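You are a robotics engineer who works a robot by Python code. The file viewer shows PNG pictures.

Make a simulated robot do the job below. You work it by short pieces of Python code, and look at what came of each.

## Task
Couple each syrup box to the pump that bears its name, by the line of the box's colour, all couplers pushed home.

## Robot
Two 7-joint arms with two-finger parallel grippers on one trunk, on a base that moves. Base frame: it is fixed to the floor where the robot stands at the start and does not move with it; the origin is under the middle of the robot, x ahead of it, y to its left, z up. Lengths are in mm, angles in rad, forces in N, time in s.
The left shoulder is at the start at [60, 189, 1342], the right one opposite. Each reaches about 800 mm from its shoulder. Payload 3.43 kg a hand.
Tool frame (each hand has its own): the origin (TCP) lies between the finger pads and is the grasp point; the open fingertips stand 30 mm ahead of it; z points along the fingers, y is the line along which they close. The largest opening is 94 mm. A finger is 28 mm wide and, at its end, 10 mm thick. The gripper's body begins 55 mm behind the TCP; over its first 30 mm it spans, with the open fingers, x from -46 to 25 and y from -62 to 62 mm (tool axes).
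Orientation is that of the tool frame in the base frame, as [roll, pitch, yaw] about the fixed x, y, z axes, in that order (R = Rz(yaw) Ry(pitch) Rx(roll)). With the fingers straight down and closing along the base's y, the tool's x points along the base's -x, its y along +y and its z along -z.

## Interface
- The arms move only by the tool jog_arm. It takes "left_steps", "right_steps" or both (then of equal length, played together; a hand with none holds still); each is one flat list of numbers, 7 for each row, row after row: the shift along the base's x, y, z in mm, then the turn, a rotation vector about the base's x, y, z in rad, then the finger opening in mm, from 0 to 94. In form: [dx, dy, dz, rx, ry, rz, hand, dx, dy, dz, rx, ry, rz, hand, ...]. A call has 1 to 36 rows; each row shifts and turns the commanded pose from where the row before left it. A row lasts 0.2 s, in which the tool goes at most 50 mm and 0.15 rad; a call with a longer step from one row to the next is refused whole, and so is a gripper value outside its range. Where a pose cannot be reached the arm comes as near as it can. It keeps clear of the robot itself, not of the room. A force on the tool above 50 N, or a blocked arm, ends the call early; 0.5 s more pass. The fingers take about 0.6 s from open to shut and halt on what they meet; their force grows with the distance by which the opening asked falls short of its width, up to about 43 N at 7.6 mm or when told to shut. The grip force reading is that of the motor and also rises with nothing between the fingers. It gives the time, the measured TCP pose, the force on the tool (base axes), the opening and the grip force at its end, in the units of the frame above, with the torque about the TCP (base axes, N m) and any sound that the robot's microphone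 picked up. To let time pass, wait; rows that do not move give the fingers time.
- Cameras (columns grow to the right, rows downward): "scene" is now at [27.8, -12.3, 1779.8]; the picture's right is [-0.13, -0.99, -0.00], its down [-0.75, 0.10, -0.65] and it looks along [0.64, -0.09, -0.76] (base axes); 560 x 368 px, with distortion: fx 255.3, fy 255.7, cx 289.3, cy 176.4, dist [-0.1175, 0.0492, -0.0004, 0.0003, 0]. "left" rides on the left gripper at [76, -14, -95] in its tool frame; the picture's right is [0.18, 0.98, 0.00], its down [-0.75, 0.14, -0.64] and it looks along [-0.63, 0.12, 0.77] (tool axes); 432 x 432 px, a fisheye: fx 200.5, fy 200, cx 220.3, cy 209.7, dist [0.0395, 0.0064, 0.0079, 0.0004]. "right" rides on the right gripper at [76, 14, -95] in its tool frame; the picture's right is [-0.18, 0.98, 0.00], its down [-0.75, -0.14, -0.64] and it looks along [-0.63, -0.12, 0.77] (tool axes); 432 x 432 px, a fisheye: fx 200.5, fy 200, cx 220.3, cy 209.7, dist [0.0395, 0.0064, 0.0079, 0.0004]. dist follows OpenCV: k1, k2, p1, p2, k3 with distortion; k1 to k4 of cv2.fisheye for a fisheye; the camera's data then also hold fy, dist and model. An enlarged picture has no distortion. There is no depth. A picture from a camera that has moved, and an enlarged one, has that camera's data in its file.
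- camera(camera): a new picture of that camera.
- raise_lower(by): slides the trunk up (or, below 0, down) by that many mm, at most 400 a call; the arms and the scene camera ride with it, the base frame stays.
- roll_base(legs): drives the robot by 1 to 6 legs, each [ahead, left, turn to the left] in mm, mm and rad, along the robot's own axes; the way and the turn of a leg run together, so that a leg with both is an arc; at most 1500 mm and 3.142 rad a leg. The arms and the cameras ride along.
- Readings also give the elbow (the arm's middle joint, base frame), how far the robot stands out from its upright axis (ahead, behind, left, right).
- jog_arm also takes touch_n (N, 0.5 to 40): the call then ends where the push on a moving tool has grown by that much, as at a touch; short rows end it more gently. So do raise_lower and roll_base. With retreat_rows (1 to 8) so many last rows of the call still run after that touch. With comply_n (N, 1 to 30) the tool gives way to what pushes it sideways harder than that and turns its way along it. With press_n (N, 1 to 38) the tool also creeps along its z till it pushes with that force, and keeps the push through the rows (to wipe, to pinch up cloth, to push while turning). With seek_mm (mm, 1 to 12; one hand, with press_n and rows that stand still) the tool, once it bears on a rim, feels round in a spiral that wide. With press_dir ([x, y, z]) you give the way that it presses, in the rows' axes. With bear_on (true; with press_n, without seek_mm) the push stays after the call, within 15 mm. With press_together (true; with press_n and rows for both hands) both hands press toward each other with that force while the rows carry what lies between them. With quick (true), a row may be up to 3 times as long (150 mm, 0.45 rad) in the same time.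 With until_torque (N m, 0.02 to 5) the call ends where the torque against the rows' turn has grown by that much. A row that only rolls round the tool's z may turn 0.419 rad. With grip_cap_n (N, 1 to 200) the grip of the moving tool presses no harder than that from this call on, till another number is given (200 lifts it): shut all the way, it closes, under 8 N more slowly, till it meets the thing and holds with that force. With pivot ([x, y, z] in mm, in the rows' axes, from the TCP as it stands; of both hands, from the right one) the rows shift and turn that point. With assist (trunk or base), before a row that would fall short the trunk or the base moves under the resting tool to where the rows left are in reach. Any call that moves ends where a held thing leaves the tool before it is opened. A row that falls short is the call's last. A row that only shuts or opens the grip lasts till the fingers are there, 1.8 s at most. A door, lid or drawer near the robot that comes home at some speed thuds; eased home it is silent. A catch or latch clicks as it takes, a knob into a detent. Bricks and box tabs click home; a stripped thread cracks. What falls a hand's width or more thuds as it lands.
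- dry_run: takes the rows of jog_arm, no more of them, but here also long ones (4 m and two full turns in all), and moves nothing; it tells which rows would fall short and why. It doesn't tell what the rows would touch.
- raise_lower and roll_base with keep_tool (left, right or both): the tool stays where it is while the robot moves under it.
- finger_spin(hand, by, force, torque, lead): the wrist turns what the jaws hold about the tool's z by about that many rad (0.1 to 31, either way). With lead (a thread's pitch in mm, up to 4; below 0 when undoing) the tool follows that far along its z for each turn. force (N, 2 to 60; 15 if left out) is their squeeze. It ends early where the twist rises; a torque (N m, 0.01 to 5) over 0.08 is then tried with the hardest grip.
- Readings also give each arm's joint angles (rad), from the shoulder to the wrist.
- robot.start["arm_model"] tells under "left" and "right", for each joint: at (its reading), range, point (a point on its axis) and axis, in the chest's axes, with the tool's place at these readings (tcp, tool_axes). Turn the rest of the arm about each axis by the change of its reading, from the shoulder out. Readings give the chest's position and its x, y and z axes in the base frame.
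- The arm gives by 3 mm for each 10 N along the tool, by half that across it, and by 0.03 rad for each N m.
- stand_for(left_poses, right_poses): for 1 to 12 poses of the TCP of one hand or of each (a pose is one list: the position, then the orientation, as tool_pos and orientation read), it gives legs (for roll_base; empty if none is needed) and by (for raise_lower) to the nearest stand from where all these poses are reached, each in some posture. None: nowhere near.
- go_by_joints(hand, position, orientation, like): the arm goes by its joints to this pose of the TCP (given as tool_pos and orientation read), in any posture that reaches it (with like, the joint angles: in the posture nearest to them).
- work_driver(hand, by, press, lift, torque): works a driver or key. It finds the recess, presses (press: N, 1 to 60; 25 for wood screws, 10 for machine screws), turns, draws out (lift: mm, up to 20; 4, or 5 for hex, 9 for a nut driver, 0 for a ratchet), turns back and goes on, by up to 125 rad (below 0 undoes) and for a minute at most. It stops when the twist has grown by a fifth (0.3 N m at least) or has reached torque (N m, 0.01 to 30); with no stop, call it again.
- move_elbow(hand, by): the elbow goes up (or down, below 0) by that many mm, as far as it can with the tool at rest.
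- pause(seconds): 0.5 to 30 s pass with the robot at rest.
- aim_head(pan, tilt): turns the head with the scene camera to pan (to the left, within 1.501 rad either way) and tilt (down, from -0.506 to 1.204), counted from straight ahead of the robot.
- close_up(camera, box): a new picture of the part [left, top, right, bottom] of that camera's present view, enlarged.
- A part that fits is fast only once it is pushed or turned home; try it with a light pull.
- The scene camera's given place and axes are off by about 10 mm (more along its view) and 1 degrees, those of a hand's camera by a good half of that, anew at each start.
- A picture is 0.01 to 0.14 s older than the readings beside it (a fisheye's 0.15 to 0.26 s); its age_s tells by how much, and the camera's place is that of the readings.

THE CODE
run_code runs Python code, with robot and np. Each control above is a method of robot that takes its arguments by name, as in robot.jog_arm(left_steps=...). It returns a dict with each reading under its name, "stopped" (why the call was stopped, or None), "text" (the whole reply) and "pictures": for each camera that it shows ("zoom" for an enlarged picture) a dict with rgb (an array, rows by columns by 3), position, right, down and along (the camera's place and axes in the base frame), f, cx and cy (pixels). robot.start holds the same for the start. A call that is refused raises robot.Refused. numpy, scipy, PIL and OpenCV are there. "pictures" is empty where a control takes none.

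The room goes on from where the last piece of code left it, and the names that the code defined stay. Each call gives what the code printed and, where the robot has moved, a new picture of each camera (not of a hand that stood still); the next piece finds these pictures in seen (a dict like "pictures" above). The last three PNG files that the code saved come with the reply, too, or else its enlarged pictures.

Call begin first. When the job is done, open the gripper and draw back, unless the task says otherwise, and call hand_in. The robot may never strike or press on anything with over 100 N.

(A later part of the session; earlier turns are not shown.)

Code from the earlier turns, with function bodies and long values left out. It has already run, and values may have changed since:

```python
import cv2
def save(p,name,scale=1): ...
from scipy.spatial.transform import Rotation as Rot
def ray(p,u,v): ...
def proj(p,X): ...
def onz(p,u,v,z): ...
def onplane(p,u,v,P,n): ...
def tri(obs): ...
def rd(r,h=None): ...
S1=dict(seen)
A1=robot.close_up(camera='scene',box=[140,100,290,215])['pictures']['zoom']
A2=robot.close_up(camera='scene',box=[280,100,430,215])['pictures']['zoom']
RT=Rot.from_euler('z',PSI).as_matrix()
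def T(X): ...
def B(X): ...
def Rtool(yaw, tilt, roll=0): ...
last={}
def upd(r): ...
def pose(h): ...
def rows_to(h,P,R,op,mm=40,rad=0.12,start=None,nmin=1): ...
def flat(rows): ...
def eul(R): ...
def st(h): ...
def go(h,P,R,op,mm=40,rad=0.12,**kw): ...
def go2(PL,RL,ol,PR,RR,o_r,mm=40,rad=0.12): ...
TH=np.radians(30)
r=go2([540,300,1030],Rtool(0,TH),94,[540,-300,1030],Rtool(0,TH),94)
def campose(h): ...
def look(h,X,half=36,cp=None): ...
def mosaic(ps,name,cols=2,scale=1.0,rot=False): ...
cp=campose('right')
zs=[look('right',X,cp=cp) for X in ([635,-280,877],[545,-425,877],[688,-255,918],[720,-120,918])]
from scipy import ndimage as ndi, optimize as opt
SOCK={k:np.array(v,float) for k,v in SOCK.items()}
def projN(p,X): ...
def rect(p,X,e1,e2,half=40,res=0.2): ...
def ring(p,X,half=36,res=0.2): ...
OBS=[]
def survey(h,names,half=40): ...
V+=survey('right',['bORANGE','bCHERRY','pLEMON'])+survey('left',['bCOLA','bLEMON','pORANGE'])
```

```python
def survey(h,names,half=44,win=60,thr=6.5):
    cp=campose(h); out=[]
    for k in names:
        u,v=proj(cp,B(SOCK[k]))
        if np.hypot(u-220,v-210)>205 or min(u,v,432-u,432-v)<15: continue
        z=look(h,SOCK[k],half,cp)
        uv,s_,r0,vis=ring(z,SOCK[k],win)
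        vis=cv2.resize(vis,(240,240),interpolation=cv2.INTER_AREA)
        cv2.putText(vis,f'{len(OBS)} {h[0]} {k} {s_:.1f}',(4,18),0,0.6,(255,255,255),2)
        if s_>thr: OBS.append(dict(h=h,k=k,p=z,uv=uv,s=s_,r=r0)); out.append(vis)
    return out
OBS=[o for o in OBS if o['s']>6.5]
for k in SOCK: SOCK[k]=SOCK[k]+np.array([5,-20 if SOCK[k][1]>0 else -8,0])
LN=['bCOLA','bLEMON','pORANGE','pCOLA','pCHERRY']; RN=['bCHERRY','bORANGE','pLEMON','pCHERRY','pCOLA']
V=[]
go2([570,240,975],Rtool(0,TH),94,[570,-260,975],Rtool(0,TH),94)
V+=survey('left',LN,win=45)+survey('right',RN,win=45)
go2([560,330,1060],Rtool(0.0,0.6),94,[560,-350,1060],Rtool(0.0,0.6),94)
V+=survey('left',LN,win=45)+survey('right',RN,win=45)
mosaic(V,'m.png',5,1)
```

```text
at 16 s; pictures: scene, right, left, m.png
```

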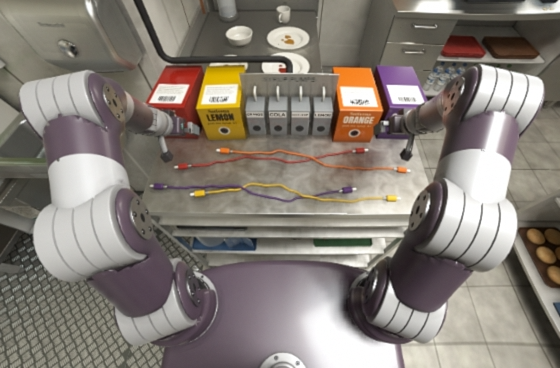

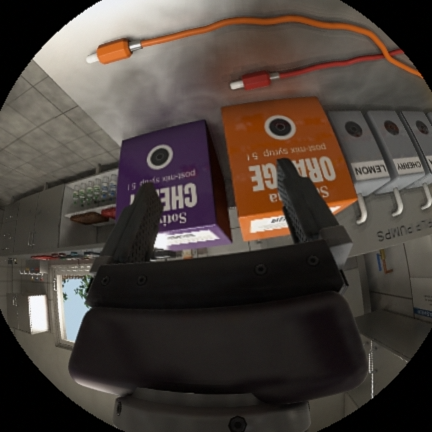

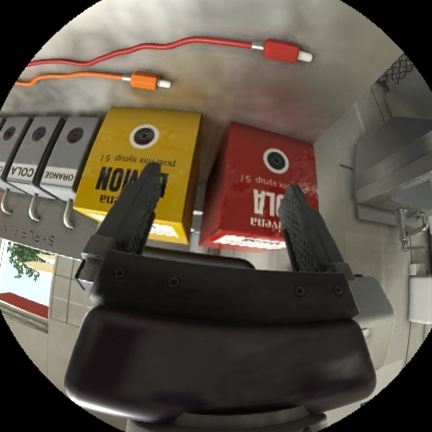

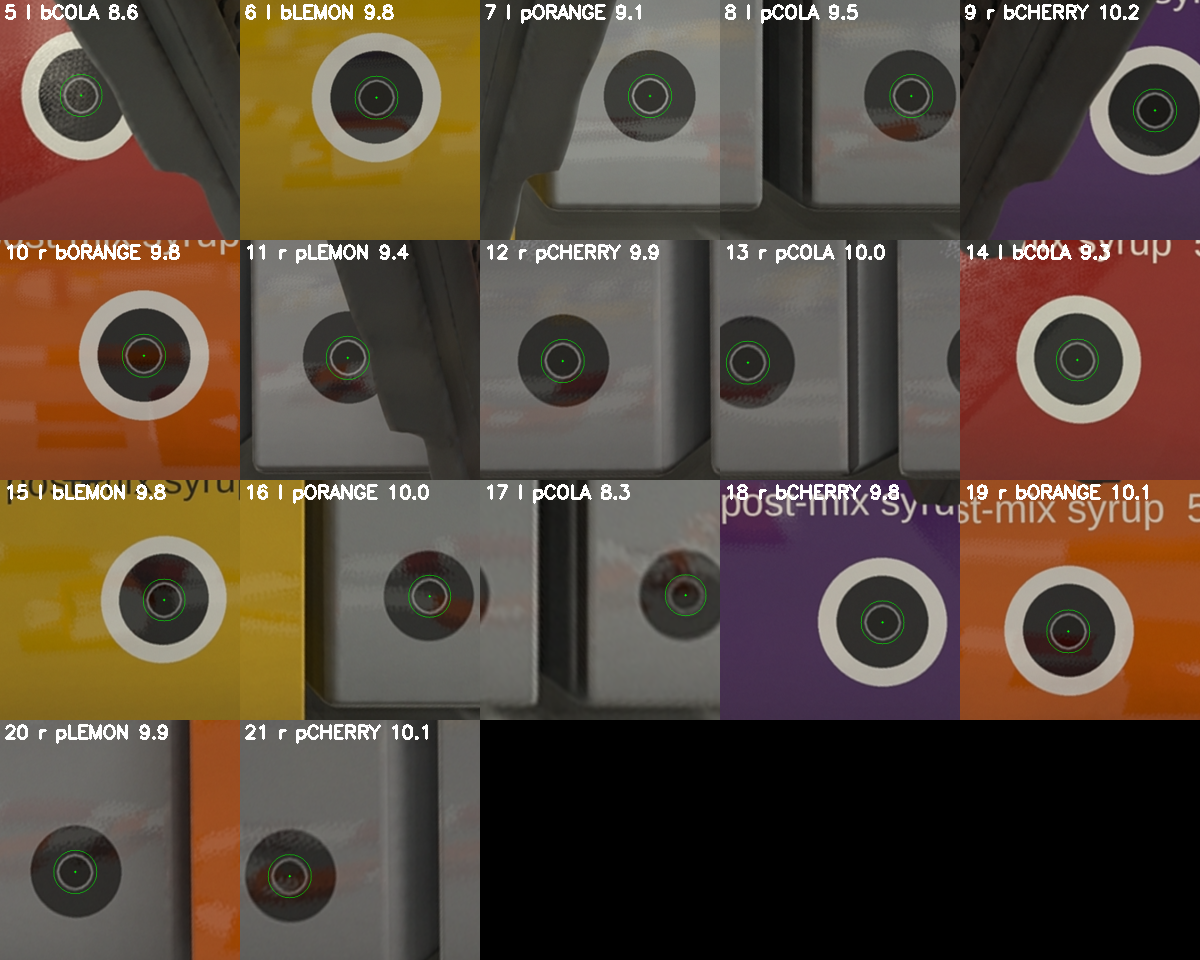

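```python
CAL={'left':np.zeros(6),'right':np.zeros(6)}
def fix(p,c=None):
    if 'hand' not in p: return p
    c=CAL[p['hand']] if c is None else c
    Rt=p['tool'][1]; D=Rt@Rot.from_rotvec(c[3:]).as_matrix()@Rt.T
    q=dict(p); q['position']=p['position']+Rt@c[:3]
    for k in('right','down','along'): q[k]=D@p[k]
    q.pop('hand'); return q
def BA(verbose=True):
    ks=sorted({o['k'] for o in OBS})
    def res(x):
        out=[]
        for o in OBS:
            c=x[:6] if o['h']=='left' else x[6:12]
            X=x[12+3*ks.index(o['k']):][:3]
            q=fix(o['p'],c); d=B(X)-q['position']
            e=(proj(q,B(X))-o['uv'])/q['f']*(d@q['along'])
            out+=list(e/0.5)
        for c in (x[:6],x[6:12]): out+=list(c[:3]/4)+list(c[3:]/0.01)
        return np.array(out)
    x0=np.concatenate([CAL['left'],CAL['right']]+[SOCK[k] for k in ks])
    s=opt.least_squares(res,x0,loss='soft_l1',f_scale=2)
    CAL['left']=s.x[:6];CAL['right']=s.x[6:12]
    sd=np.sqrt(np.diag(np.linalg.inv(s.jac.T@s.jac)))
    for i,k in enumerate(ks):
        SOCK[k]=s.x[12+3*i:15+3*i].copy()
        if verbose: print(k,SOCK[k].round(1),sd[12+3*i:15+3*i].round(1))
    e=s.fun[:-12].reshape(-1,2)*0.5
    if verbose: print('L',CAL['left'].round(4),sd[:6].round(4));print('R',CAL['right'].round(4),sd[6:12].round(4));print('res',np.linalg.norm(e,axis=1).round(1))
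BA()
V=[]
go2([560,300,1030],Rtool(0.6,0.55),94,[560,-300,1030],Rtool(-0.6,0.55),94)
V+=survey('left',LN,win=36)+survey('right',RN,win=36)
go2([560,300,1010],Rtool(-0.6,0.4),94,[560,-300,1010],Rtool(0.6,0.4),94)
V+=survey('left',LN,win=36)+survey('right',RN,win=36)
go2([580,130,990],Rtool(0,0.35,0.3),94,[580,-150,990],Rtool(0,0.35,-0.3),94) if False else None
go2([580,140,990],Rtool(0,0.35,-0.3),94,[580,-160,990],Rtool(0,0.35,0.3),94)
V+=survey('left',LN+['pLEMON'],win=36)+survey('right',RN+['pORANGE'],win=36)
BA()
mosaic(V,'m.png',6,0.8)
```

```text
bCHERRY [ 682.2 -444.2  933.1] [4.5 4.  3.4]
bCOLA [681.9 416.9 931.9] [4.7 4.4 3.4]
bLEMON [673.1 222.8 932.9] [4.  4.4 3.4]
bORANGE [ 661.4 -268.1  933.9] [4.  3.9 3.4]
pCHERRY [679.6 -68.1 935.1] [4.5 4.3 3.7]
pCOLA [685.   16.1 932.9] [4.3 4.  3.4]
pLEMON [ 682.5 -144.7  933.3] [3.9 4.  3.4]
pORANGE [684.7  99.2 933.1] [4.4 4.3 3.5]
L [3.809 0.345 0.956 0.01  0.009 0.004] [3.493 3.763 3.08  0.005 0.008 0.007]
R [-0.567 -0.561  2.726 -0.008 -0.01   0.002] [3.352 3.772 3.206 0.004 0.005 0.005]
res [0.8 0.8 0.5 0.5 0.4 0.2 0.1 0.  0.1 0.2 0.4 0.3 0.4 0.1 0.4 0.1 0.  0.1 0.2 0.3 0.7 0.3]
bCHERRY [ 668.6 -439.6  937.5] [1.  0.8 1.3]
bCOLA [674.  416.5 935.5] [1.  0.9 1.5]
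bLEMON [668.  224.4 934.6] [1.1 0.8 1.5]
bORANGE [ 652.9 -264.9  936.1] [0.9 0.7 1.3]
pCHERRY [677.3 -60.3 934.7] [1.  0.7 1.2]
pCOLA [679.2  20.8 935.2] [1.  0.7 1.2]
pLEMON [ 676.8 -139.9  935.1] [0.9 0.6 1.1]
pORANGE [680.7 101.3 934.6] [0.9 0.8 1.2]
L [ 5.313  0.615 -3.153  0.005  0.013  0.003] [1.257 1.071 1.231 0.003 0.004 0.002]
R [ 6.097  5.248 -5.015  0.    -0.01   0.009] [1.052 0.89  1.026 0.002 0.003 0.002]
res [1.2 1.4 1.3 0.3 0.1 1.1 0.9 0.5 0.9 0.8 0.8 0.3 0.7 0.5 1.6 1.  0.4 0.6 0.7 0.5 1.3 0.9 1.4 0.6 0.2 0.9 0.9 1.3 3.6 0.3 0.4 0.7 3.9 1.4 1.9 2.  1.2 0.6 0.6
 1. ]
at 22 s; pictures: scene, right, left, m.png
```

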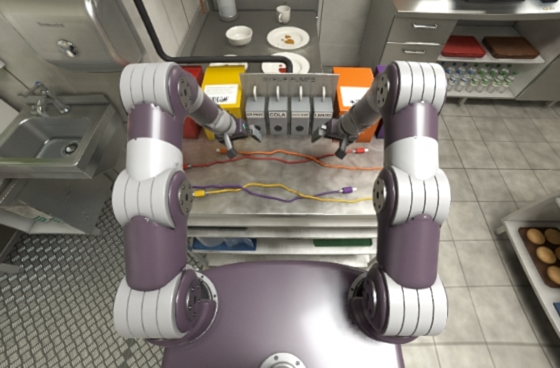

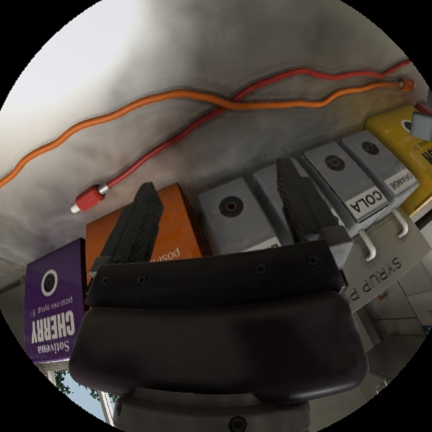

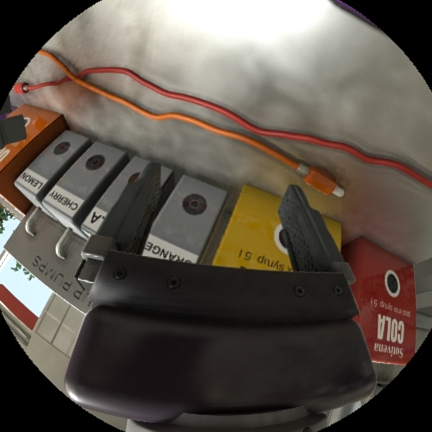

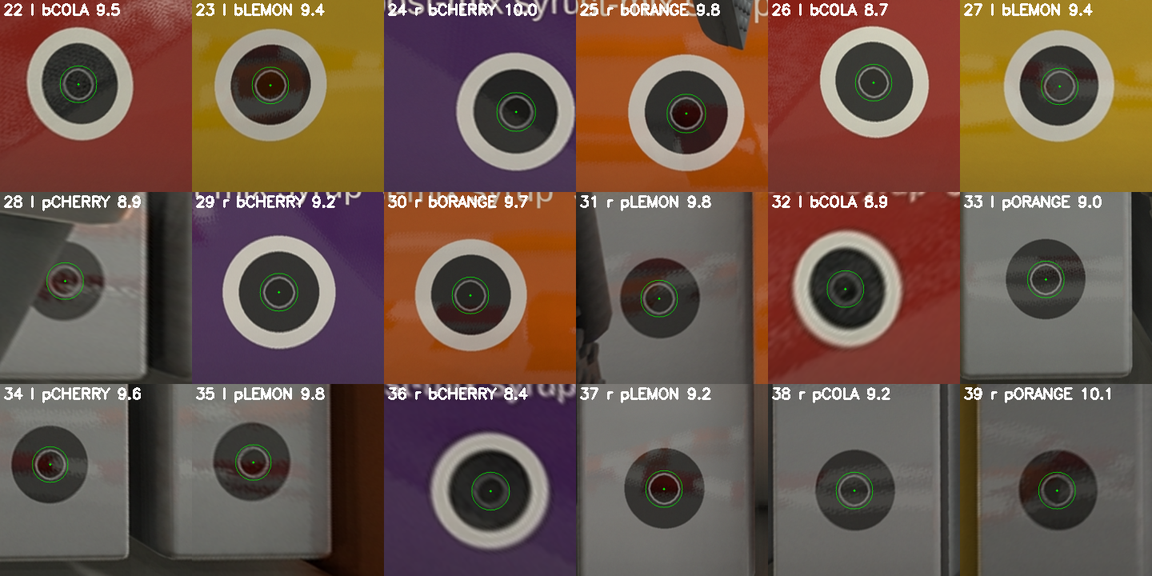

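```python
go2([540,130,1000],Rtool(-1.0,TH),24,[540,-130,1000],Rtool(0,TH),24)
upd(robot.pause(seconds=0.6))
st('left');st('right')
def overlay(z,pts,col=(0,255,0),lines=()):
    q=fix(z); im=np.ascontiguousarray(z['rgb'].copy()) if 'vis' not in z else z['vis']
    for X in pts:
        u,v=proj(q,X); cv2.circle(im,(int(round(u)),int(round(v))),2,col,-1)
    for a,b in lines:
        cv2.line(im,tuple(int(round(t)) for t in proj(q,a)),tuple(int(round(t)) for t in proj(q,b)),col,1,cv2.LINE_AA)
    z['vis']=im
    return im
def fingerlines(h):
    p,R=pose(h); o=last[h+'_opening']/2; L=[]
    for s in(-1,1):
        c=[p+R@np.array(x) for x in([14,s*o,-20],[14,s*o,30],[-14,s*o,30],[-14,s*o,-20])]
        L+=[(c[i],c[i+1]) for i in range(3)]
    return L
ims=[]
for h in('left','right'):
    p,R=pose(h); z=look(h,T(p+R@[0,0,15]),60); ims.append(overlay(z,[p],lines=fingerlines(h)))
p,R=pose('right'); z=look('left',T(p+R@[20,0,-40]),70); ims.append(overlay(z,[p,p+R@[76,14,-95]],lines=fingerlines('right')))
z=look('left',T(p+R@[0,0,10]),36); ims.append(overlay(z,[p],lines=fingerlines('right')))
mosaic(ims,'m.png',2,1.3,rot=True)
```

```text
left T [540.9 130.5 998.4] z [ 0.269 -0.426 -0.864] y [ 0.843  0.538 -0.003] F [ 0.1  0.3 -0.3] op 23.6 gf 0.1 q [ 0.07  0.92 -0.05  1.8   1.17  0.5  -2.13] stop None
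right T [ 541.7 -131.7 1000.1] z [ 0.499  0.008 -0.866] y [-0.009  1.     0.004] F [ 0.6  0.5 -0.1] op 24.0 gf 0.0 q [-0.15  0.25  1.09  1.21  2.38 -0.1  -2.26] stop None
at 25 s; pictures: scene, right, left, m.png
```

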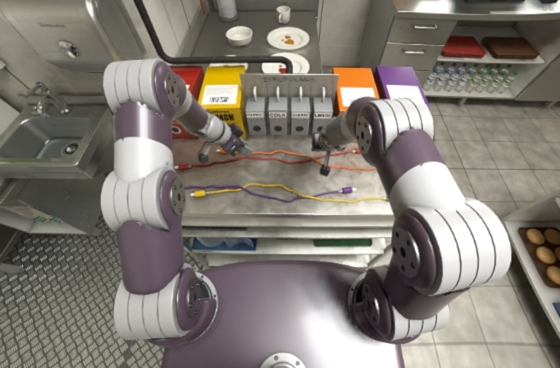

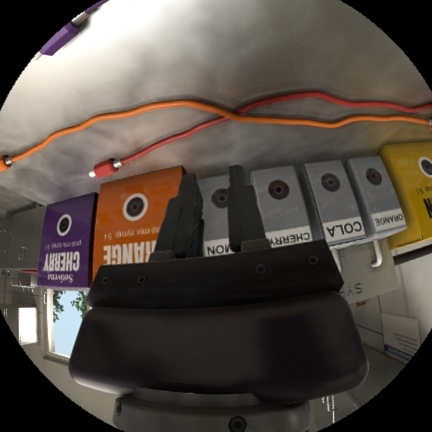

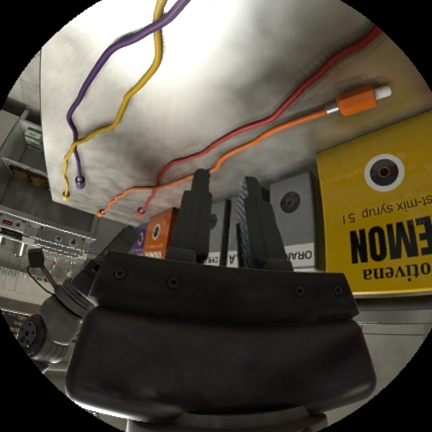

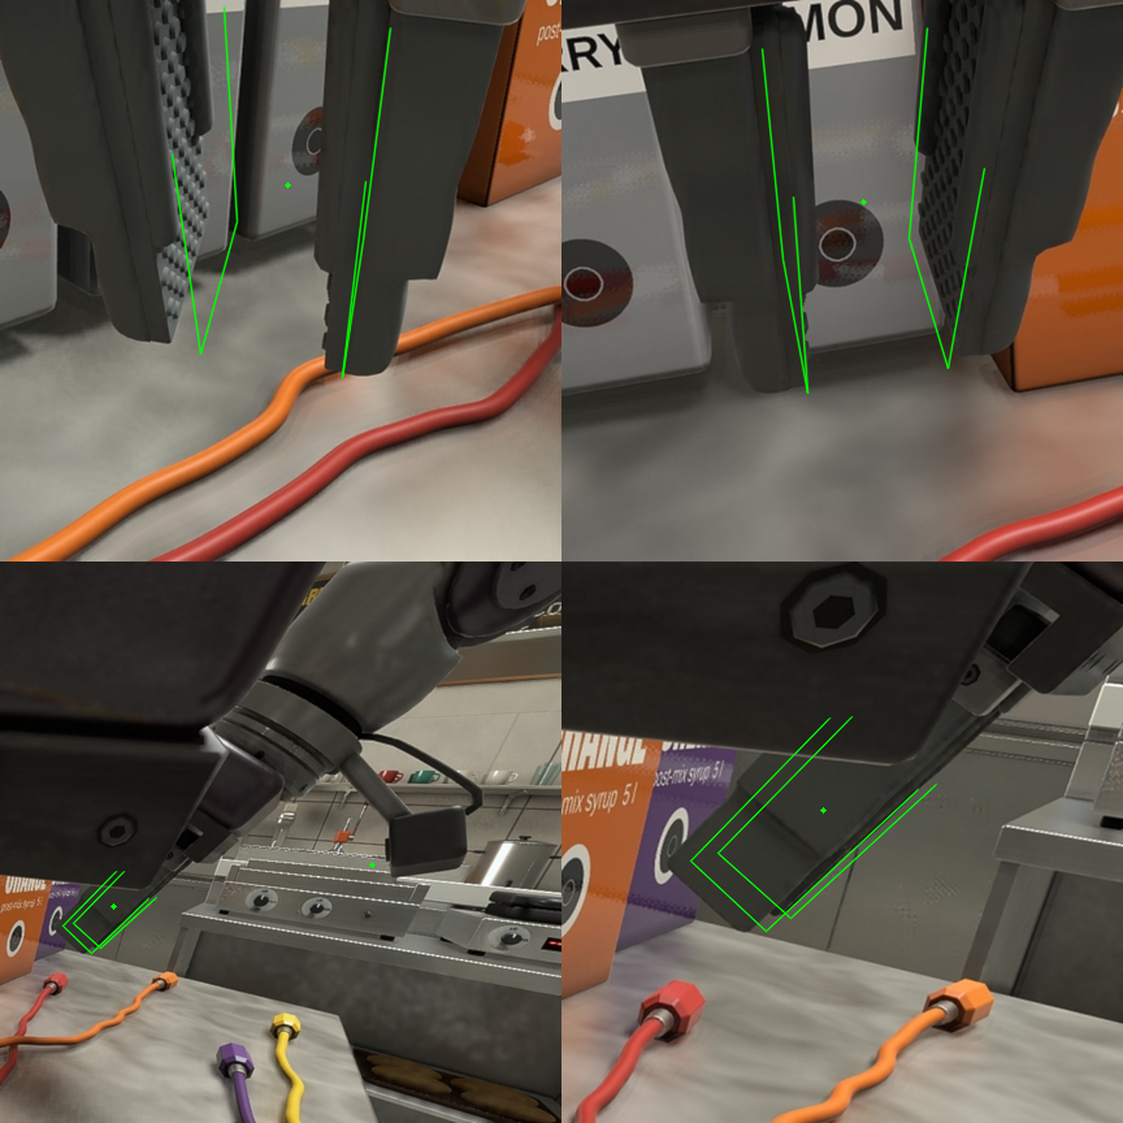

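```python
go2([540,200,1000],Rtool(0,0.1),94,[540,-200,1000],Rtool(0,0.1),94)
FZ={}
ims=[]
for o in (90,50,10):
    upd(robot.jog_arm(left_steps=[0,0,0,0,0,0,o]*5,right_steps=[0,0,0,0,0,0,o]*5))
    for h in('left','right'):
        cp=campose(h); p,R=pose(h)
        for s in(-1,1):
            X=p+R@[14,s*last[h+'_opening']/2,30]
            z=look(h,T(X),36,cp); z['op']=last[h+'_opening']; FZ[(h,o,s)]=z
            im=overlay(z,[X])
            u,v=proj(z,X); cv2.circle(im,(int(u),int(v)),2,(255,0,0),-1)
            z['crop']=im[216-90:216+90,216-90:216+90]
            ims.append(np.clip(255*(z['crop']/255.)**0.7,0,255).astype(np.uint8))
mosaic(ims,'m.png',4,2)
```

```text
at 31 s; pictures: scene, right, left, m.png
```

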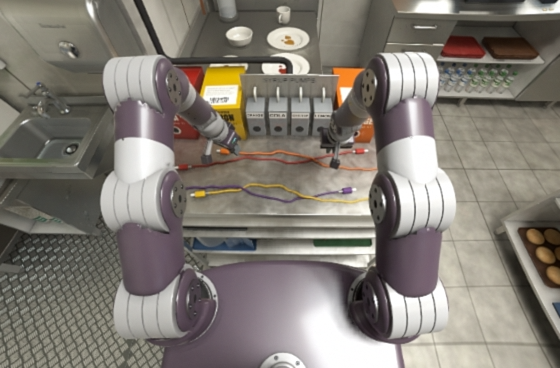

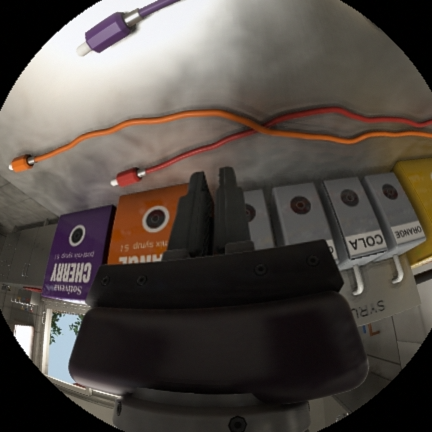

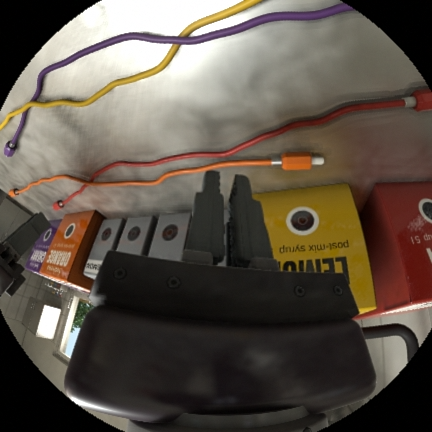

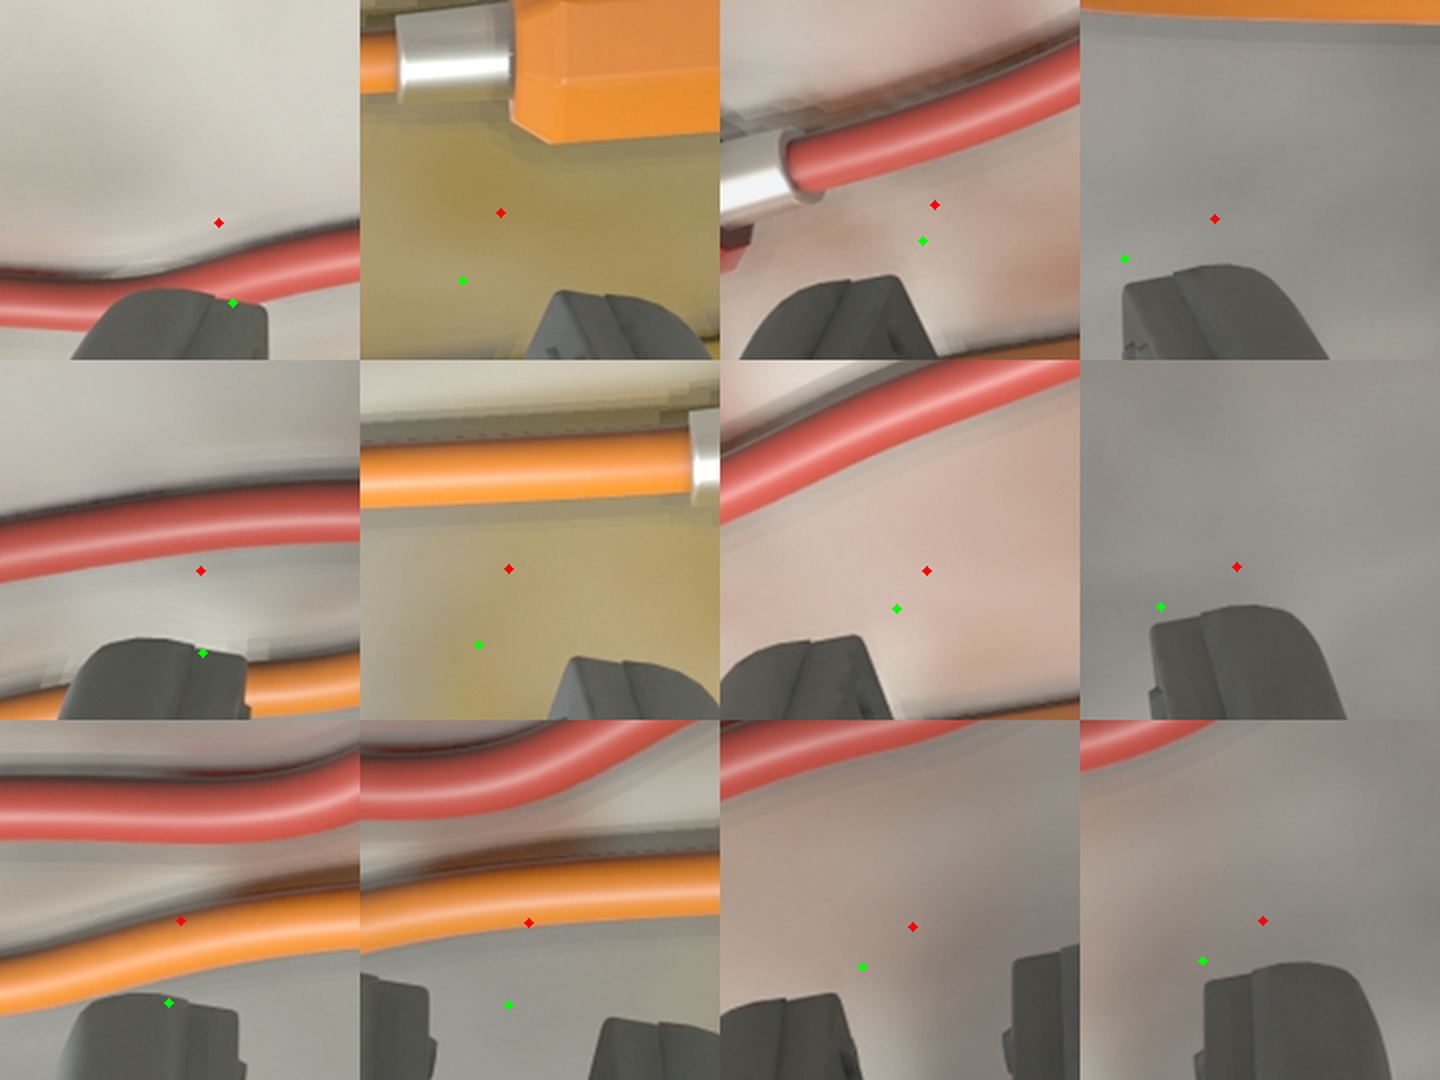

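```python
FC={('left',90,-1):(266,306),('left',90,1):(560,290),('right',90,-1):(895,275),('right',90,1):(1125,285),
('left',50,-1):(246,656),('left',50,1):(571,656),('right',50,-1):(860,635),('right',50,1):(1152,625),
('left',10,-1):(238,1011),('left',10,1):(607,1017),('right',10,-1):(837,993),('right',10,1):(1205,983)}
FC={k:np.array([(u%360)/2+126-0.25,(v%360)/2+126-0.25]) for k,(u,v) in FC.items()}
FP=np.array([13.5,0.7,30])
def BA(verbose=True):
    global FP
    ks=sorted({o['k'] for o in OBS})
    poses=sorted({(o['h'],)+tuple(o['p']['tool'][0]) for o in OBS})
    nk=len(ks); npz=len(poses)
    def res(x):
        out=[]
        fp=x[12:15]; px=x[15+3*nk:].reshape(-1,6)
        for o in OBS:
            c=x[:6] if o['h']=='left' else x[6:12]
            X=x[15+3*ks.index(o['k']):][:3]
            q=fix(o['p'],c+px[poses.index((o['h'],)+tuple(o['p']['tool'][0]))]); d=B(X)-q['position']
            e=(proj(q,B(X))-o['uv'])/q['f']*(d@q['along'])
            out+=list(e/(0.0015*np.linalg.norm(d)))
        for k,uv in FC.items():
            z=FZ[k]; p,R=z['tool']; q=fix(z,x[:6] if k[0]=='left' else x[6:12])
            X=p+R@[fp[0],k[2]*(z['op']/2+fp[1]),fp[2]]
            out+=list((proj(q,X)-uv)/2.0)
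        for c in (x[:6],x[6:12]): out+=list(c[:3]/4)+list(c[3:]/0.01)
        out+=list((fp-[13.5,0.7,30])/[1,1,1])
        out+=list((px/[.7,.7,.7,.002,.002,.002]).ravel())
        return np.array(out)
    x0=np.concatenate([CAL['left'],CAL['right'],FP]+[SOCK[k] for k in ks]+[np.zeros(6*npz)])
    s=opt.least_squares(res,x0,loss='soft_l1',f_scale=2,x_scale='jac')
    CAL['left']=s.x[:6];CAL['right']=s.x[6:12];FP=s.x[12:15]
    sd=np.sqrt(np.diag(np.linalg.inv(s.jac.T@s.jac)))
    for i,k in enumerate(ks):
        SOCK[k]=s.x[15+3*i:18+3*i].copy()
        if verbose: print(k,SOCK[k].round(1),sd[15+3*i:18+3*i].round(1))
    if verbose:
        print('L',CAL['left'].round(4),sd[:6].round(4));print('R',CAL['right'].round(4),sd[6:12].round(4),FP)
        print('res',np.linalg.norm(s.fun[:2*len(OBS)+24].reshape(-1,2),axis=1).round(1))
        print(s.x[15+3*nk:].reshape(-1,6)*[1,1,1,1000,1000,1000])
BA()
```

```text
bCHERRY [ 667.7 -439.4  937.6] [1.8 1.2 1.7]
bCOLA [676.6 412.1 937.1] [1.7 0.9 1.6]
bLEMON [667.7 221.4 936.8] [1.4 0.7 1.4]
bORANGE [ 653.2 -264.2  936.2] [1.2 0.6 1.4]
pCHERRY [677.8 -60.2 935.4] [1.4 0.9 1.4]
pCOLA [679.3  19.6 935.3] [1.5 1.  1.4]
pLEMON [ 677.3 -139.5  935. ] [1.4 0.8 1.4]
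pORANGE [681.1  98.8 935. ] [1.6 0.9 1.4]
L [ 3.139 -4.297 -1.    -0.001  0.007  0.006] [0.934 0.652 1.232 0.004 0.004 0.003]
R [ 5.568  7.194 -5.474  0.003 -0.007  0.015] [0.932 0.672 1.24  0.004 0.004 0.003] [13.375  0.925 27.87 ]
res [0.4 0.4 0.2 0.  0.2 0.5 1.2 1.1 0.4 0.2 0.4 0.4 0.2 0.4 0.6 0.4 0.3 0.2 0.5 0.6 0.4 0.4 1.2 1.2 0.6 0.5 0.6 0.8 1.2 0.2 0.7 0.7 1.1 1.4 1.1 0.8 0.9 0.2 0.6
 0.4 1.3 0.6 1.6 2.  1.2 0.9 1.2 1.9 2.7 1.5 1.5 1.2]
[[ 0.008  1.111  0.3   -4.398  1.66   6.786]
 [ 0.939 -0.526 -0.878  0.437  0.138  1.194]
 [ 0.542  0.795 -0.149 -0.268  0.596 -1.341]
 [-0.928  0.776 -0.124 -0.766 -3.148 -5.976]
 [ 0.725 -0.66   0.208  2.263  1.637  0.521]
 [-0.087  0.234 -0.193 -0.454 -0.382 -0.26 ]
 [ 0.252  0.53  -0.035 -1.362  0.395 -0.336]
 [-0.301 -0.159  0.005 -0.616 -0.662  0.835]
 [ 0.025  0.059 -0.036 -0.14  -0.012 -0.119]
 [-0.224 -0.127 -0.234  0.244 -0.355  0.882]
 [-0.329  0.119 -0.357  0.003 -1.261  0.6  ]
 [ 0.333 -0.292 -0.076  0.212  0.346  0.465]
 [-0.766 -0.546  0.589  3.006  0.099 -1.659]]
at 31 s; pictures: none, as the robot has not moved
```

```python
cp=campose('right'); cp['tool']=pose('right'); cp['hand']='right'; q=fix(cp); p,R=pose('right')
for uv in [(100,266),(88,305),(326,241),(345,290),(70,360),(367,360)]:
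    print(uv,[ (R.T@(onplane(q,*uv,p+R@[x,0,0],R[:,0])-p)).round(0) for x in (15,25)])
za=look('right',[603,-270,895],36); zb=look('left',[603,225,895],36)
go2([520,300,1000],Rtool(0,0.1),50,[520,-300,1000],Rtool(0,0.1),50)
zc=look('right',[603,-270,895],36); zd=look('left',[603,225,895],36)
mosaic([za,zb,zc,zd],'m.png',2,1.5)
```

```text
(100, 266) [array([ 15., -56., -51.]), array([ 25., -45., -58.])]
(88, 305) [array([ 15., -54., -73.]), array([ 25., -43., -77.])]
(326, 241) [array([ 15.,  52., -51.]), array([ 25.,  47., -59.])]
(345, 290) [array([ 15.,  52., -74.]), array([ 25.,  47., -78.])]
(70, 360) [array([ 15., -54., -99.]), array([ 25., -42., -99.])]
(367, 360) [array([ 15.,  51., -99.]), array([ 25.,  47., -99.])]
at 32 s; pictures: scene, right, left, m.png
```

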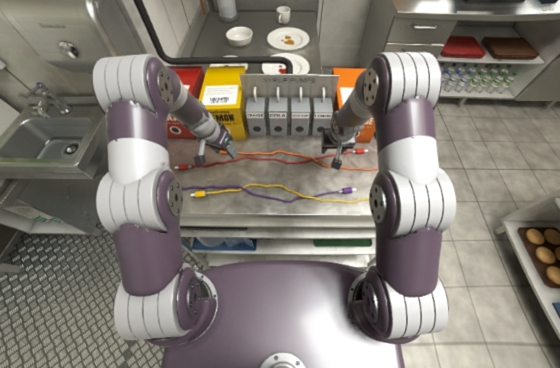

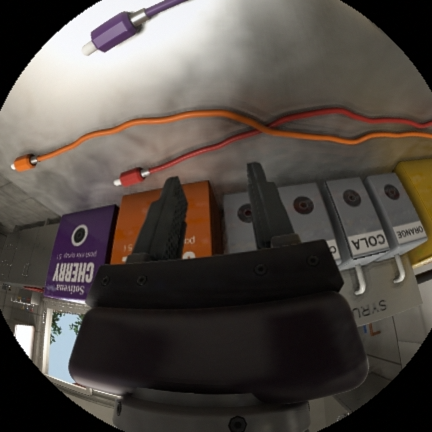

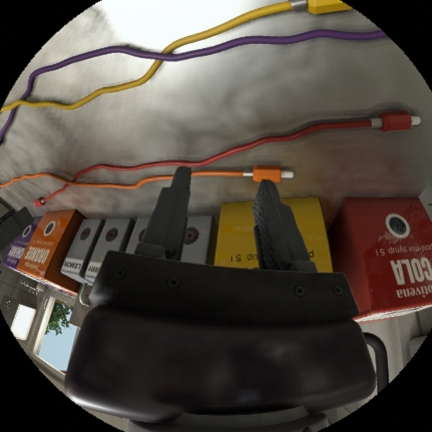

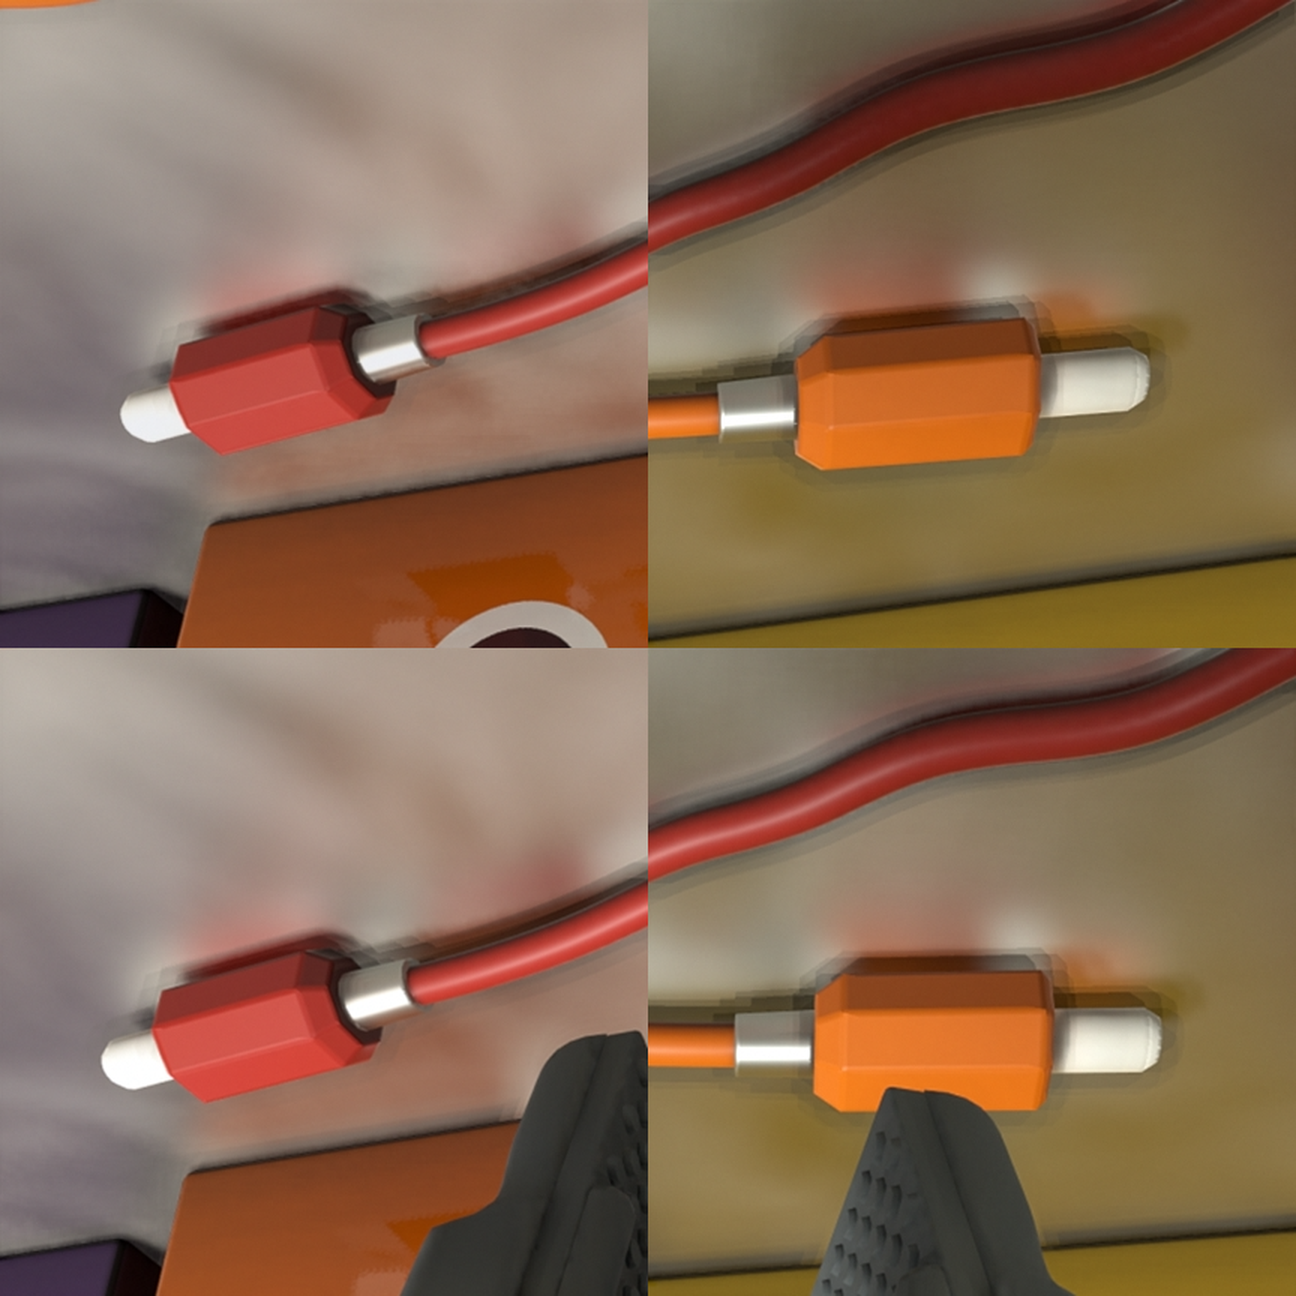

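```python
st('left');st('right');print(last['text'])
print(T(za['tool'][0]),T(zc['tool'][0]))
upd(robot.pause(seconds=0.5));st('left');st('right')
```

```text
left T [ 533.4  192.2 1002. ] z [ 0.219 -0.15  -0.964] y [ 0.391  0.919 -0.054] F [ 0.  -0.2  0.8] op 49.8 gf 0.1 q [ 0.09  0.87 -0.07  1.8   0.5   0.36 -0.93] stop None
right T [ 539.8 -164.8 1000.9] z [ 0.348 -0.003 -0.938] y [-0.004  1.    -0.005] F [-0.2  0.6 -0.3] op 50.2 gf 0.0 q [-0.07  0.8   0.03  1.85  2.88 -0.1  -2.82] stop None
time: 31.5
left_tool_pos: [754.4, 236.7, 1002.0]
left_orientation: [-3.086, 0.263, 2.582]
left_ft_force: [0.0, -0.2, 0.8]
left_torque: [-0.01, 0.01, -0.01]
left_opening: 49.8
left_grip_force: 0.1
left_joint angles: [0.086, 0.874, -0.068, 1.801, 0.496, 0.361, -0.932]
left_elbow: [548.1, 289.2, 1417.8]
right_tool_pos: [699.6, -116.2, 1000.9]
right_orientation: [-3.136, 0.355, 2.976]
right_ft_force: [-0.1, 0.6, -0.3]
right_torque: [0.03, 0.01, 0.06]
right_opening: 50.2
right_grip_force: 0.0
right_joint angles: [-0.068, 0.803, 0.026, 1.854, 2.875, -0.105, -2.815]
right_elbow: [476.6, -85.9, 1424.1]
right hand out of reach, approached as far as the arm can: row 1 (row 1: joint 5 at its end (1 is at the shoulder); short by 25.0 mm and 0.052 rad)
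left joints allow a turn about the tool's z of: [2.094, -3.84]
right joints allow a turn about the tool's z of: [5.76, -0.175]
trunk travel left (down, up): [-802.0, 188.0]
robot x, y, heading: [196.0, 138.6, -0.17]
stands out: [568.0, 258.0, 279.0, 262.0]
chest position: [198.1, 134.8, 1228.7]
chest axes: [[0.9856, -0.1691, -0.0024], [0.1691, 0.9856, -0.0002], [0.0024, -0.0003, 1.0]]
head pan, tilt: [-0.002, 1.0]
[ 539.981 -158.418 1000.7  ] [ 539.779 -164.848 1000.9  ]
left T [ 533.4  192.1 1001.9] z [ 0.22  -0.15  -0.964] y [ 0.39   0.919 -0.054] F [ 0.2 -0.7  0.5] op 49.8 gf 0.0 q [ 0.08  0.87 -0.07  1.8   0.49  0.36 -0.93] stop None
right T [ 539.8 -164.7 1001. ] z [ 0.348 -0.003 -0.938] y [-0.004  1.    -0.005] F [-0.1 -0.   0.8] op 50.2 gf 0.1 q [-0.07  0.8   0.03  1.85  2.88 -0.1  -2.82] stop None
at 32 s; pictures: scene
```

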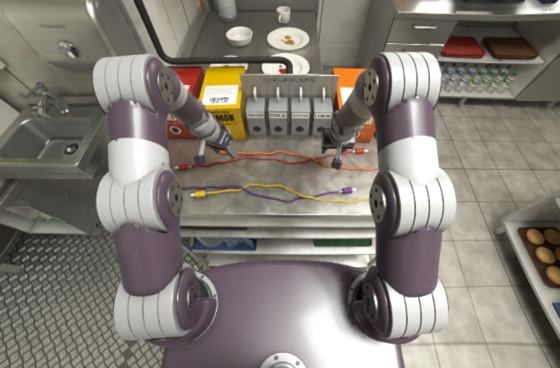

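```python
AM=robot.start['arm_model']
def fk(h,q):
    m=AM[h]; M=np.eye(4)
    for i in range(7):
        Rj=Rot.from_rotvec(np.array(m['axis'][i])/np.linalg.norm(m['axis'][i])*(q[i]-m['at'][i])).as_matrix(); pt=np.array(m['point'][i])
        J=np.eye(4);J[:3,:3]=Rj;J[:3,3]=pt-Rj@pt; M=M@J
        if i==3: el=(M@np.r_[pt,1])[:3]
    C=np.array(last['chest axes']).T; c=np.array(last['chest position'])
    return c+C@(M@np.r_[m['tcp'],1])[:3], C@M[:3,:3]@np.array(m['tool_axes']).T, c+C@el
def ik(h,P,R,q0,q3=None,ez=None):
    rg=np.array(AM[h]['range'])
    def f(q):
        p,Rq,e=fk(h,q)
        return np.r_[(p-B(P))/100,Rot.from_matrix(Rq@R.T).as_rotvec(), 0.01*((q[2]-q3) if q3 is not None else (e[2]-ez)/100)]
    s=opt.least_squares(f,np.clip(q0,rg[:,0]+1e-3,rg[:,1]-1e-3),bounds=(rg[:,0],rg[:,1]))
    return s.x,np.linalg.norm(s.fun[:6])
for h in('left','right'):
    p,R,e=fk(h,last[h+'_joint angles']); print(p-pose(h)[0],e-last[h+'_elbow'])
def notes(r):
    for l in r['text'].split('\n'):
        k=l.split(':')[0]
        if k not in r and 'joints allow' not in l: print('  >>',l)
def upd(r):
    last.update({k:v for k,v in r.items() if k not in('pictures',)})
    if 'text' in r: notes(r)
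    return r
q,e=ik('right',[500,-260,1060],Rtool(0,0.1),[0.2,.6,.2,1.8,0,.5,0],q3=0.2); print(q,e)
r=upd(robot.go_by_joints(hand='right',position=list(B([500,-260,1060])),orientation=eul(Rtool(0,0.1)),like=list(q)))
st('right')
for h,P,y in [('right',[600,-270,925],-1.5),('right',[640,20,960],0),('right',[630,-264,960],0),('right',[640,-440,960],0),('right',[515,-420,925],-1.57),('right',[400,-350,925],-1.57),('right',[440,-200,925],-1.57),('left',[600,220,925],1.57),('left',[640,99,960],0),('left',[640,221,960],0),('left',[640,412,960],0),('left',[640,-60,960],0)]:
    print(h,P,*[ (lambda a:(a[0].round(2),round(a[1],3)))(ik(h,P,Rtool(y,TH),[0,.6,.2,1.8,0,.5,0],q3=q3)) for q3 in (0.0,0.9)])
```

```text
[-0.534  0.101  0.436] [-0.302 -0.077 -2.549]
[-1.691  1.118  0.106] [ 1.414 -0.793 -3.49 ]
[ 0.165  0.58   0.2    1.668  0.03   0.594 -0.187] 3.5344335492333695e-09
right T [ 499.4 -260.8 1060.3] z [ 0.102  0.    -0.995] y [0.003 1.    0.001] F [-0.6 -0.2  0.7] op 50.2 gf 0.1 q [ 0.17  0.77 -0.22  1.9   0.03  0.58 -0.19] stop None
right [600, -270, 925] (array([-0.04,  1.31, -0.  ,  1.04, -0.69,  0.9 ,  2.02]), np.float64(0.0)) (array([-0.04,  1.15,  0.43,  0.7 , -0.66,  0.96,  1.96]), np.float64(0.0))
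right [640, 20, 960] (array([-0.42,  1.19, -0.  ,  1.18, -0.65,  0.35,  0.98]), np.float64(0.0)) (array([-0.42,  0.91,  0.9 ,  0.31, -0.39,  0.57,  0.7 ]), np.float64(0.0))
right [630, -264, 960] (array([ 0.16,  1.07,  0.  ,  1.5 ,  0.95,  0.09, -1.08]), np.float64(0.0)) (array([ 0.16,  0.69,  0.9 ,  0.79,  0.31,  0.26, -0.43]), np.float64(0.0))
right [640, -440, 960] (array([ 0.48,  1.24, -0.  ,  1.06,  0.59,  0.43, -0.97]), np.float64(0.0)) (array([ 0.48,  1.06,  0.88,  0.04,  0.36,  0.73, -0.7 ]), np.float64(0.0))
right [515, -420, 925] (array([ 0.27,  1.16,  0.  ,  1.46, -0.99,  0.61,  2.15]), np.float64(0.0)) (array([ 0.27,  0.78,  0.9 ,  0.74, -0.8 ,  0.74,  1.91]), np.float64(0.0))
right [400, -350, 925] (array([ 0.17,  0.99,  0.  ,  2.07, -1.58,  0.52,  2.97]), np.float64(0.0)) (array([ 0.17,  0.5 ,  0.9 ,  1.48, -1.29,  0.54,  2.62]), np.float64(0.0))
right [440, -200, 925] (array([-0.24,  1.03,  0.  ,  1.86,  2.16, -0.62, -0.41]), np.float64(0.0)) (array([-0.24,  0.58,  0.9 ,  1.24,  2.33, -0.73, -0.63]), np.float64(0.0))
left [600, 220, 925] (array([-0.13,  1.44, -0.21,  1.11, -0.64,  0.96,  2.11]), np.float64(0.024)) (array([-0.13,  1.43, -0.19,  1.1 , -0.64,  0.96,  2.11]), np.float64(0.024))
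left [640, 99, 960] (array([-0.18,  1.1 ,  0.  ,  1.42, -0.71,  0.14,  0.87]), np.float64(0.0)) (array([-0.18,  0.73,  0.9 ,  0.69, -0.29,  0.32,  0.44]), np.float64(0.0))
left [640, 221, 960] (array([ 0.07,  1.08,  0.  ,  1.46,  0.46,  0.08, -0.52]), np.float64(0.0)) (array([ 0.07,  0.71,  0.9 ,  0.74,  0.14,  0.27, -0.2 ]), np.float64(0.0))
left [640, 412, 960] (array([ 0.44,  1.21, -0.  ,  1.13,  0.62,  0.38, -0.97]), np.float64(0.0)) (array([ 0.44,  0.96,  0.9 ,  0.2 ,  0.37,  0.63, -0.7 ]), np.float64(0.0))
left [640, -60, 960] (array([-0.48,  1.24, -0.  ,  1.06, -0.59,  0.43,  0.96]), np.float64(0.0)) (array([-0.48,  1.06,  0.88,  0.04, -0.35,  0.72,  0.69]), np.float64(0.0))
at 35 s; pictures: scene, right
```

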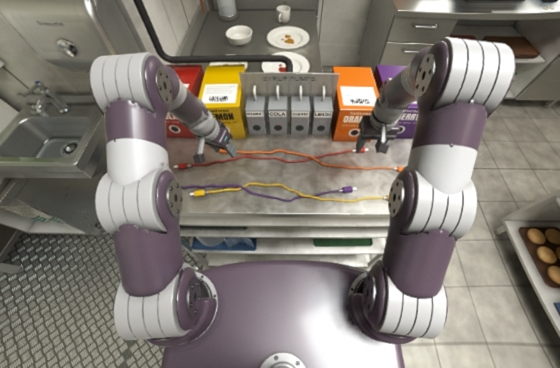

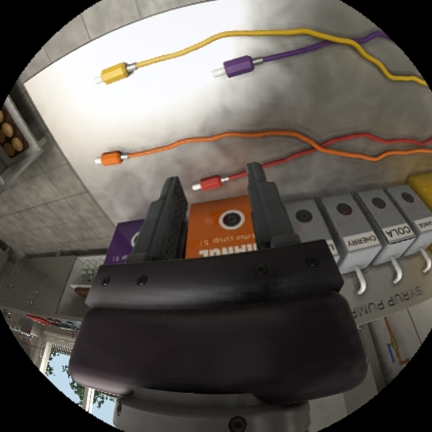

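```python
ze=look('right',[603,-270,895],36)
go('left',[520,330,1040],Rtool(0,0.15),50)
zf=look('left',[603,225,895],36); st('left')
def seg(rgb,col):
    hsv=cv2.cvtColor(rgb,cv2.COLOR_RGB2HSV).astype(int); H,S,V_=hsv[...,0],hsv[...,1],hsv[...,2]
    if col=='red': m=((H<5)|(H>170))&(S>150)&(V_>50)
    if col=='orange': m=(H>=6)&(H<=17)&(S>170)&(V_>80)
    if col=='yellow': m=(H>=19)&(H<=32)&(S>170)&(V_>80)
    if col=='purple': m=(H>=125)&(H<=155)&(S>100)&(V_>35)
    return m
DIM=dict(w=23.,L=38.,cf=2.,cr=4.5,sf=2.,sr=3.,nl=17.,nr=5.,fl=12.)
def cverts(D=None):
    D=D or DIM; a=np.pi/8+np.arange(8)*np.pi/4; k=1/np.cos(np.pi/8); out=[]
    for x,r in((0,D['w']/2-D['sf']),(-D['cf'],D['w']/2),(-D['L']+D['cr'],D['w']/2),(-D['L'],D['w']/2-D['sr'])):
        out.append(np.stack([np.full(8,x),r*k*np.cos(a),r*k*np.sin(a)],1))
    return np.array(out)
def cdraw(z,P,R,D=None,col=(0,255,0),sc=1):
    # P: centre of the body's front face (base frame); R: x along the nose
    D=D or DIM; q=fix(z); im=cv2.resize(z['rgb'],None,fx=sc,fy=sc,interpolation=cv2.INTER_CUBIC)
    def pl(X,closed=False):
        u,v=projN(q,P+X@R.T); cv2.polylines(im,[np.round((np.stack([u,v],1)*sc+(sc-1)/2)*16).astype(np.int32)],closed,col,1,cv2.LINE_AA,4)
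    Vv=cverts(D); c=R.T@(q['position']-P)
    vis=[ (np.array([0,np.cos((i+1)*np.pi/4),np.sin((i+1)*np.pi/4)])@c>D['w']/2) for i in range(8)]
    for i in range(8):
        if vis[i] or vis[i-1]: pl(Vv[:,i])
        if vis[i]:
            for j in range(4): pl(Vv[j,[i,(i+1)%8]])
    a=np.linspace(0,2*np.pi,24)
    for x,r in((D['nl'],D['nr']-1.5),(D['nl']-2.5,D['nr']),(-D['L']-D['fl'],D['nr'])): pl(np.stack([np.full(24,x),r*np.cos(a),r*np.sin(a)],1))
    return im
mosaic([za,ze,zb,zf],'m.png',2,1.5)
```

```text
left T [ 518.1  331.2 1037. ] z [ 0.151 -0.003 -0.988] y [ 0.003  1.    -0.003] F [0.2 0.1 0.1] op 49.8 gf 0.0 q [ 0.32  0.84 -0.12  1.72  0.1   0.55 -0.41] stop None
at 37 s; pictures: scene, left, m.png
```

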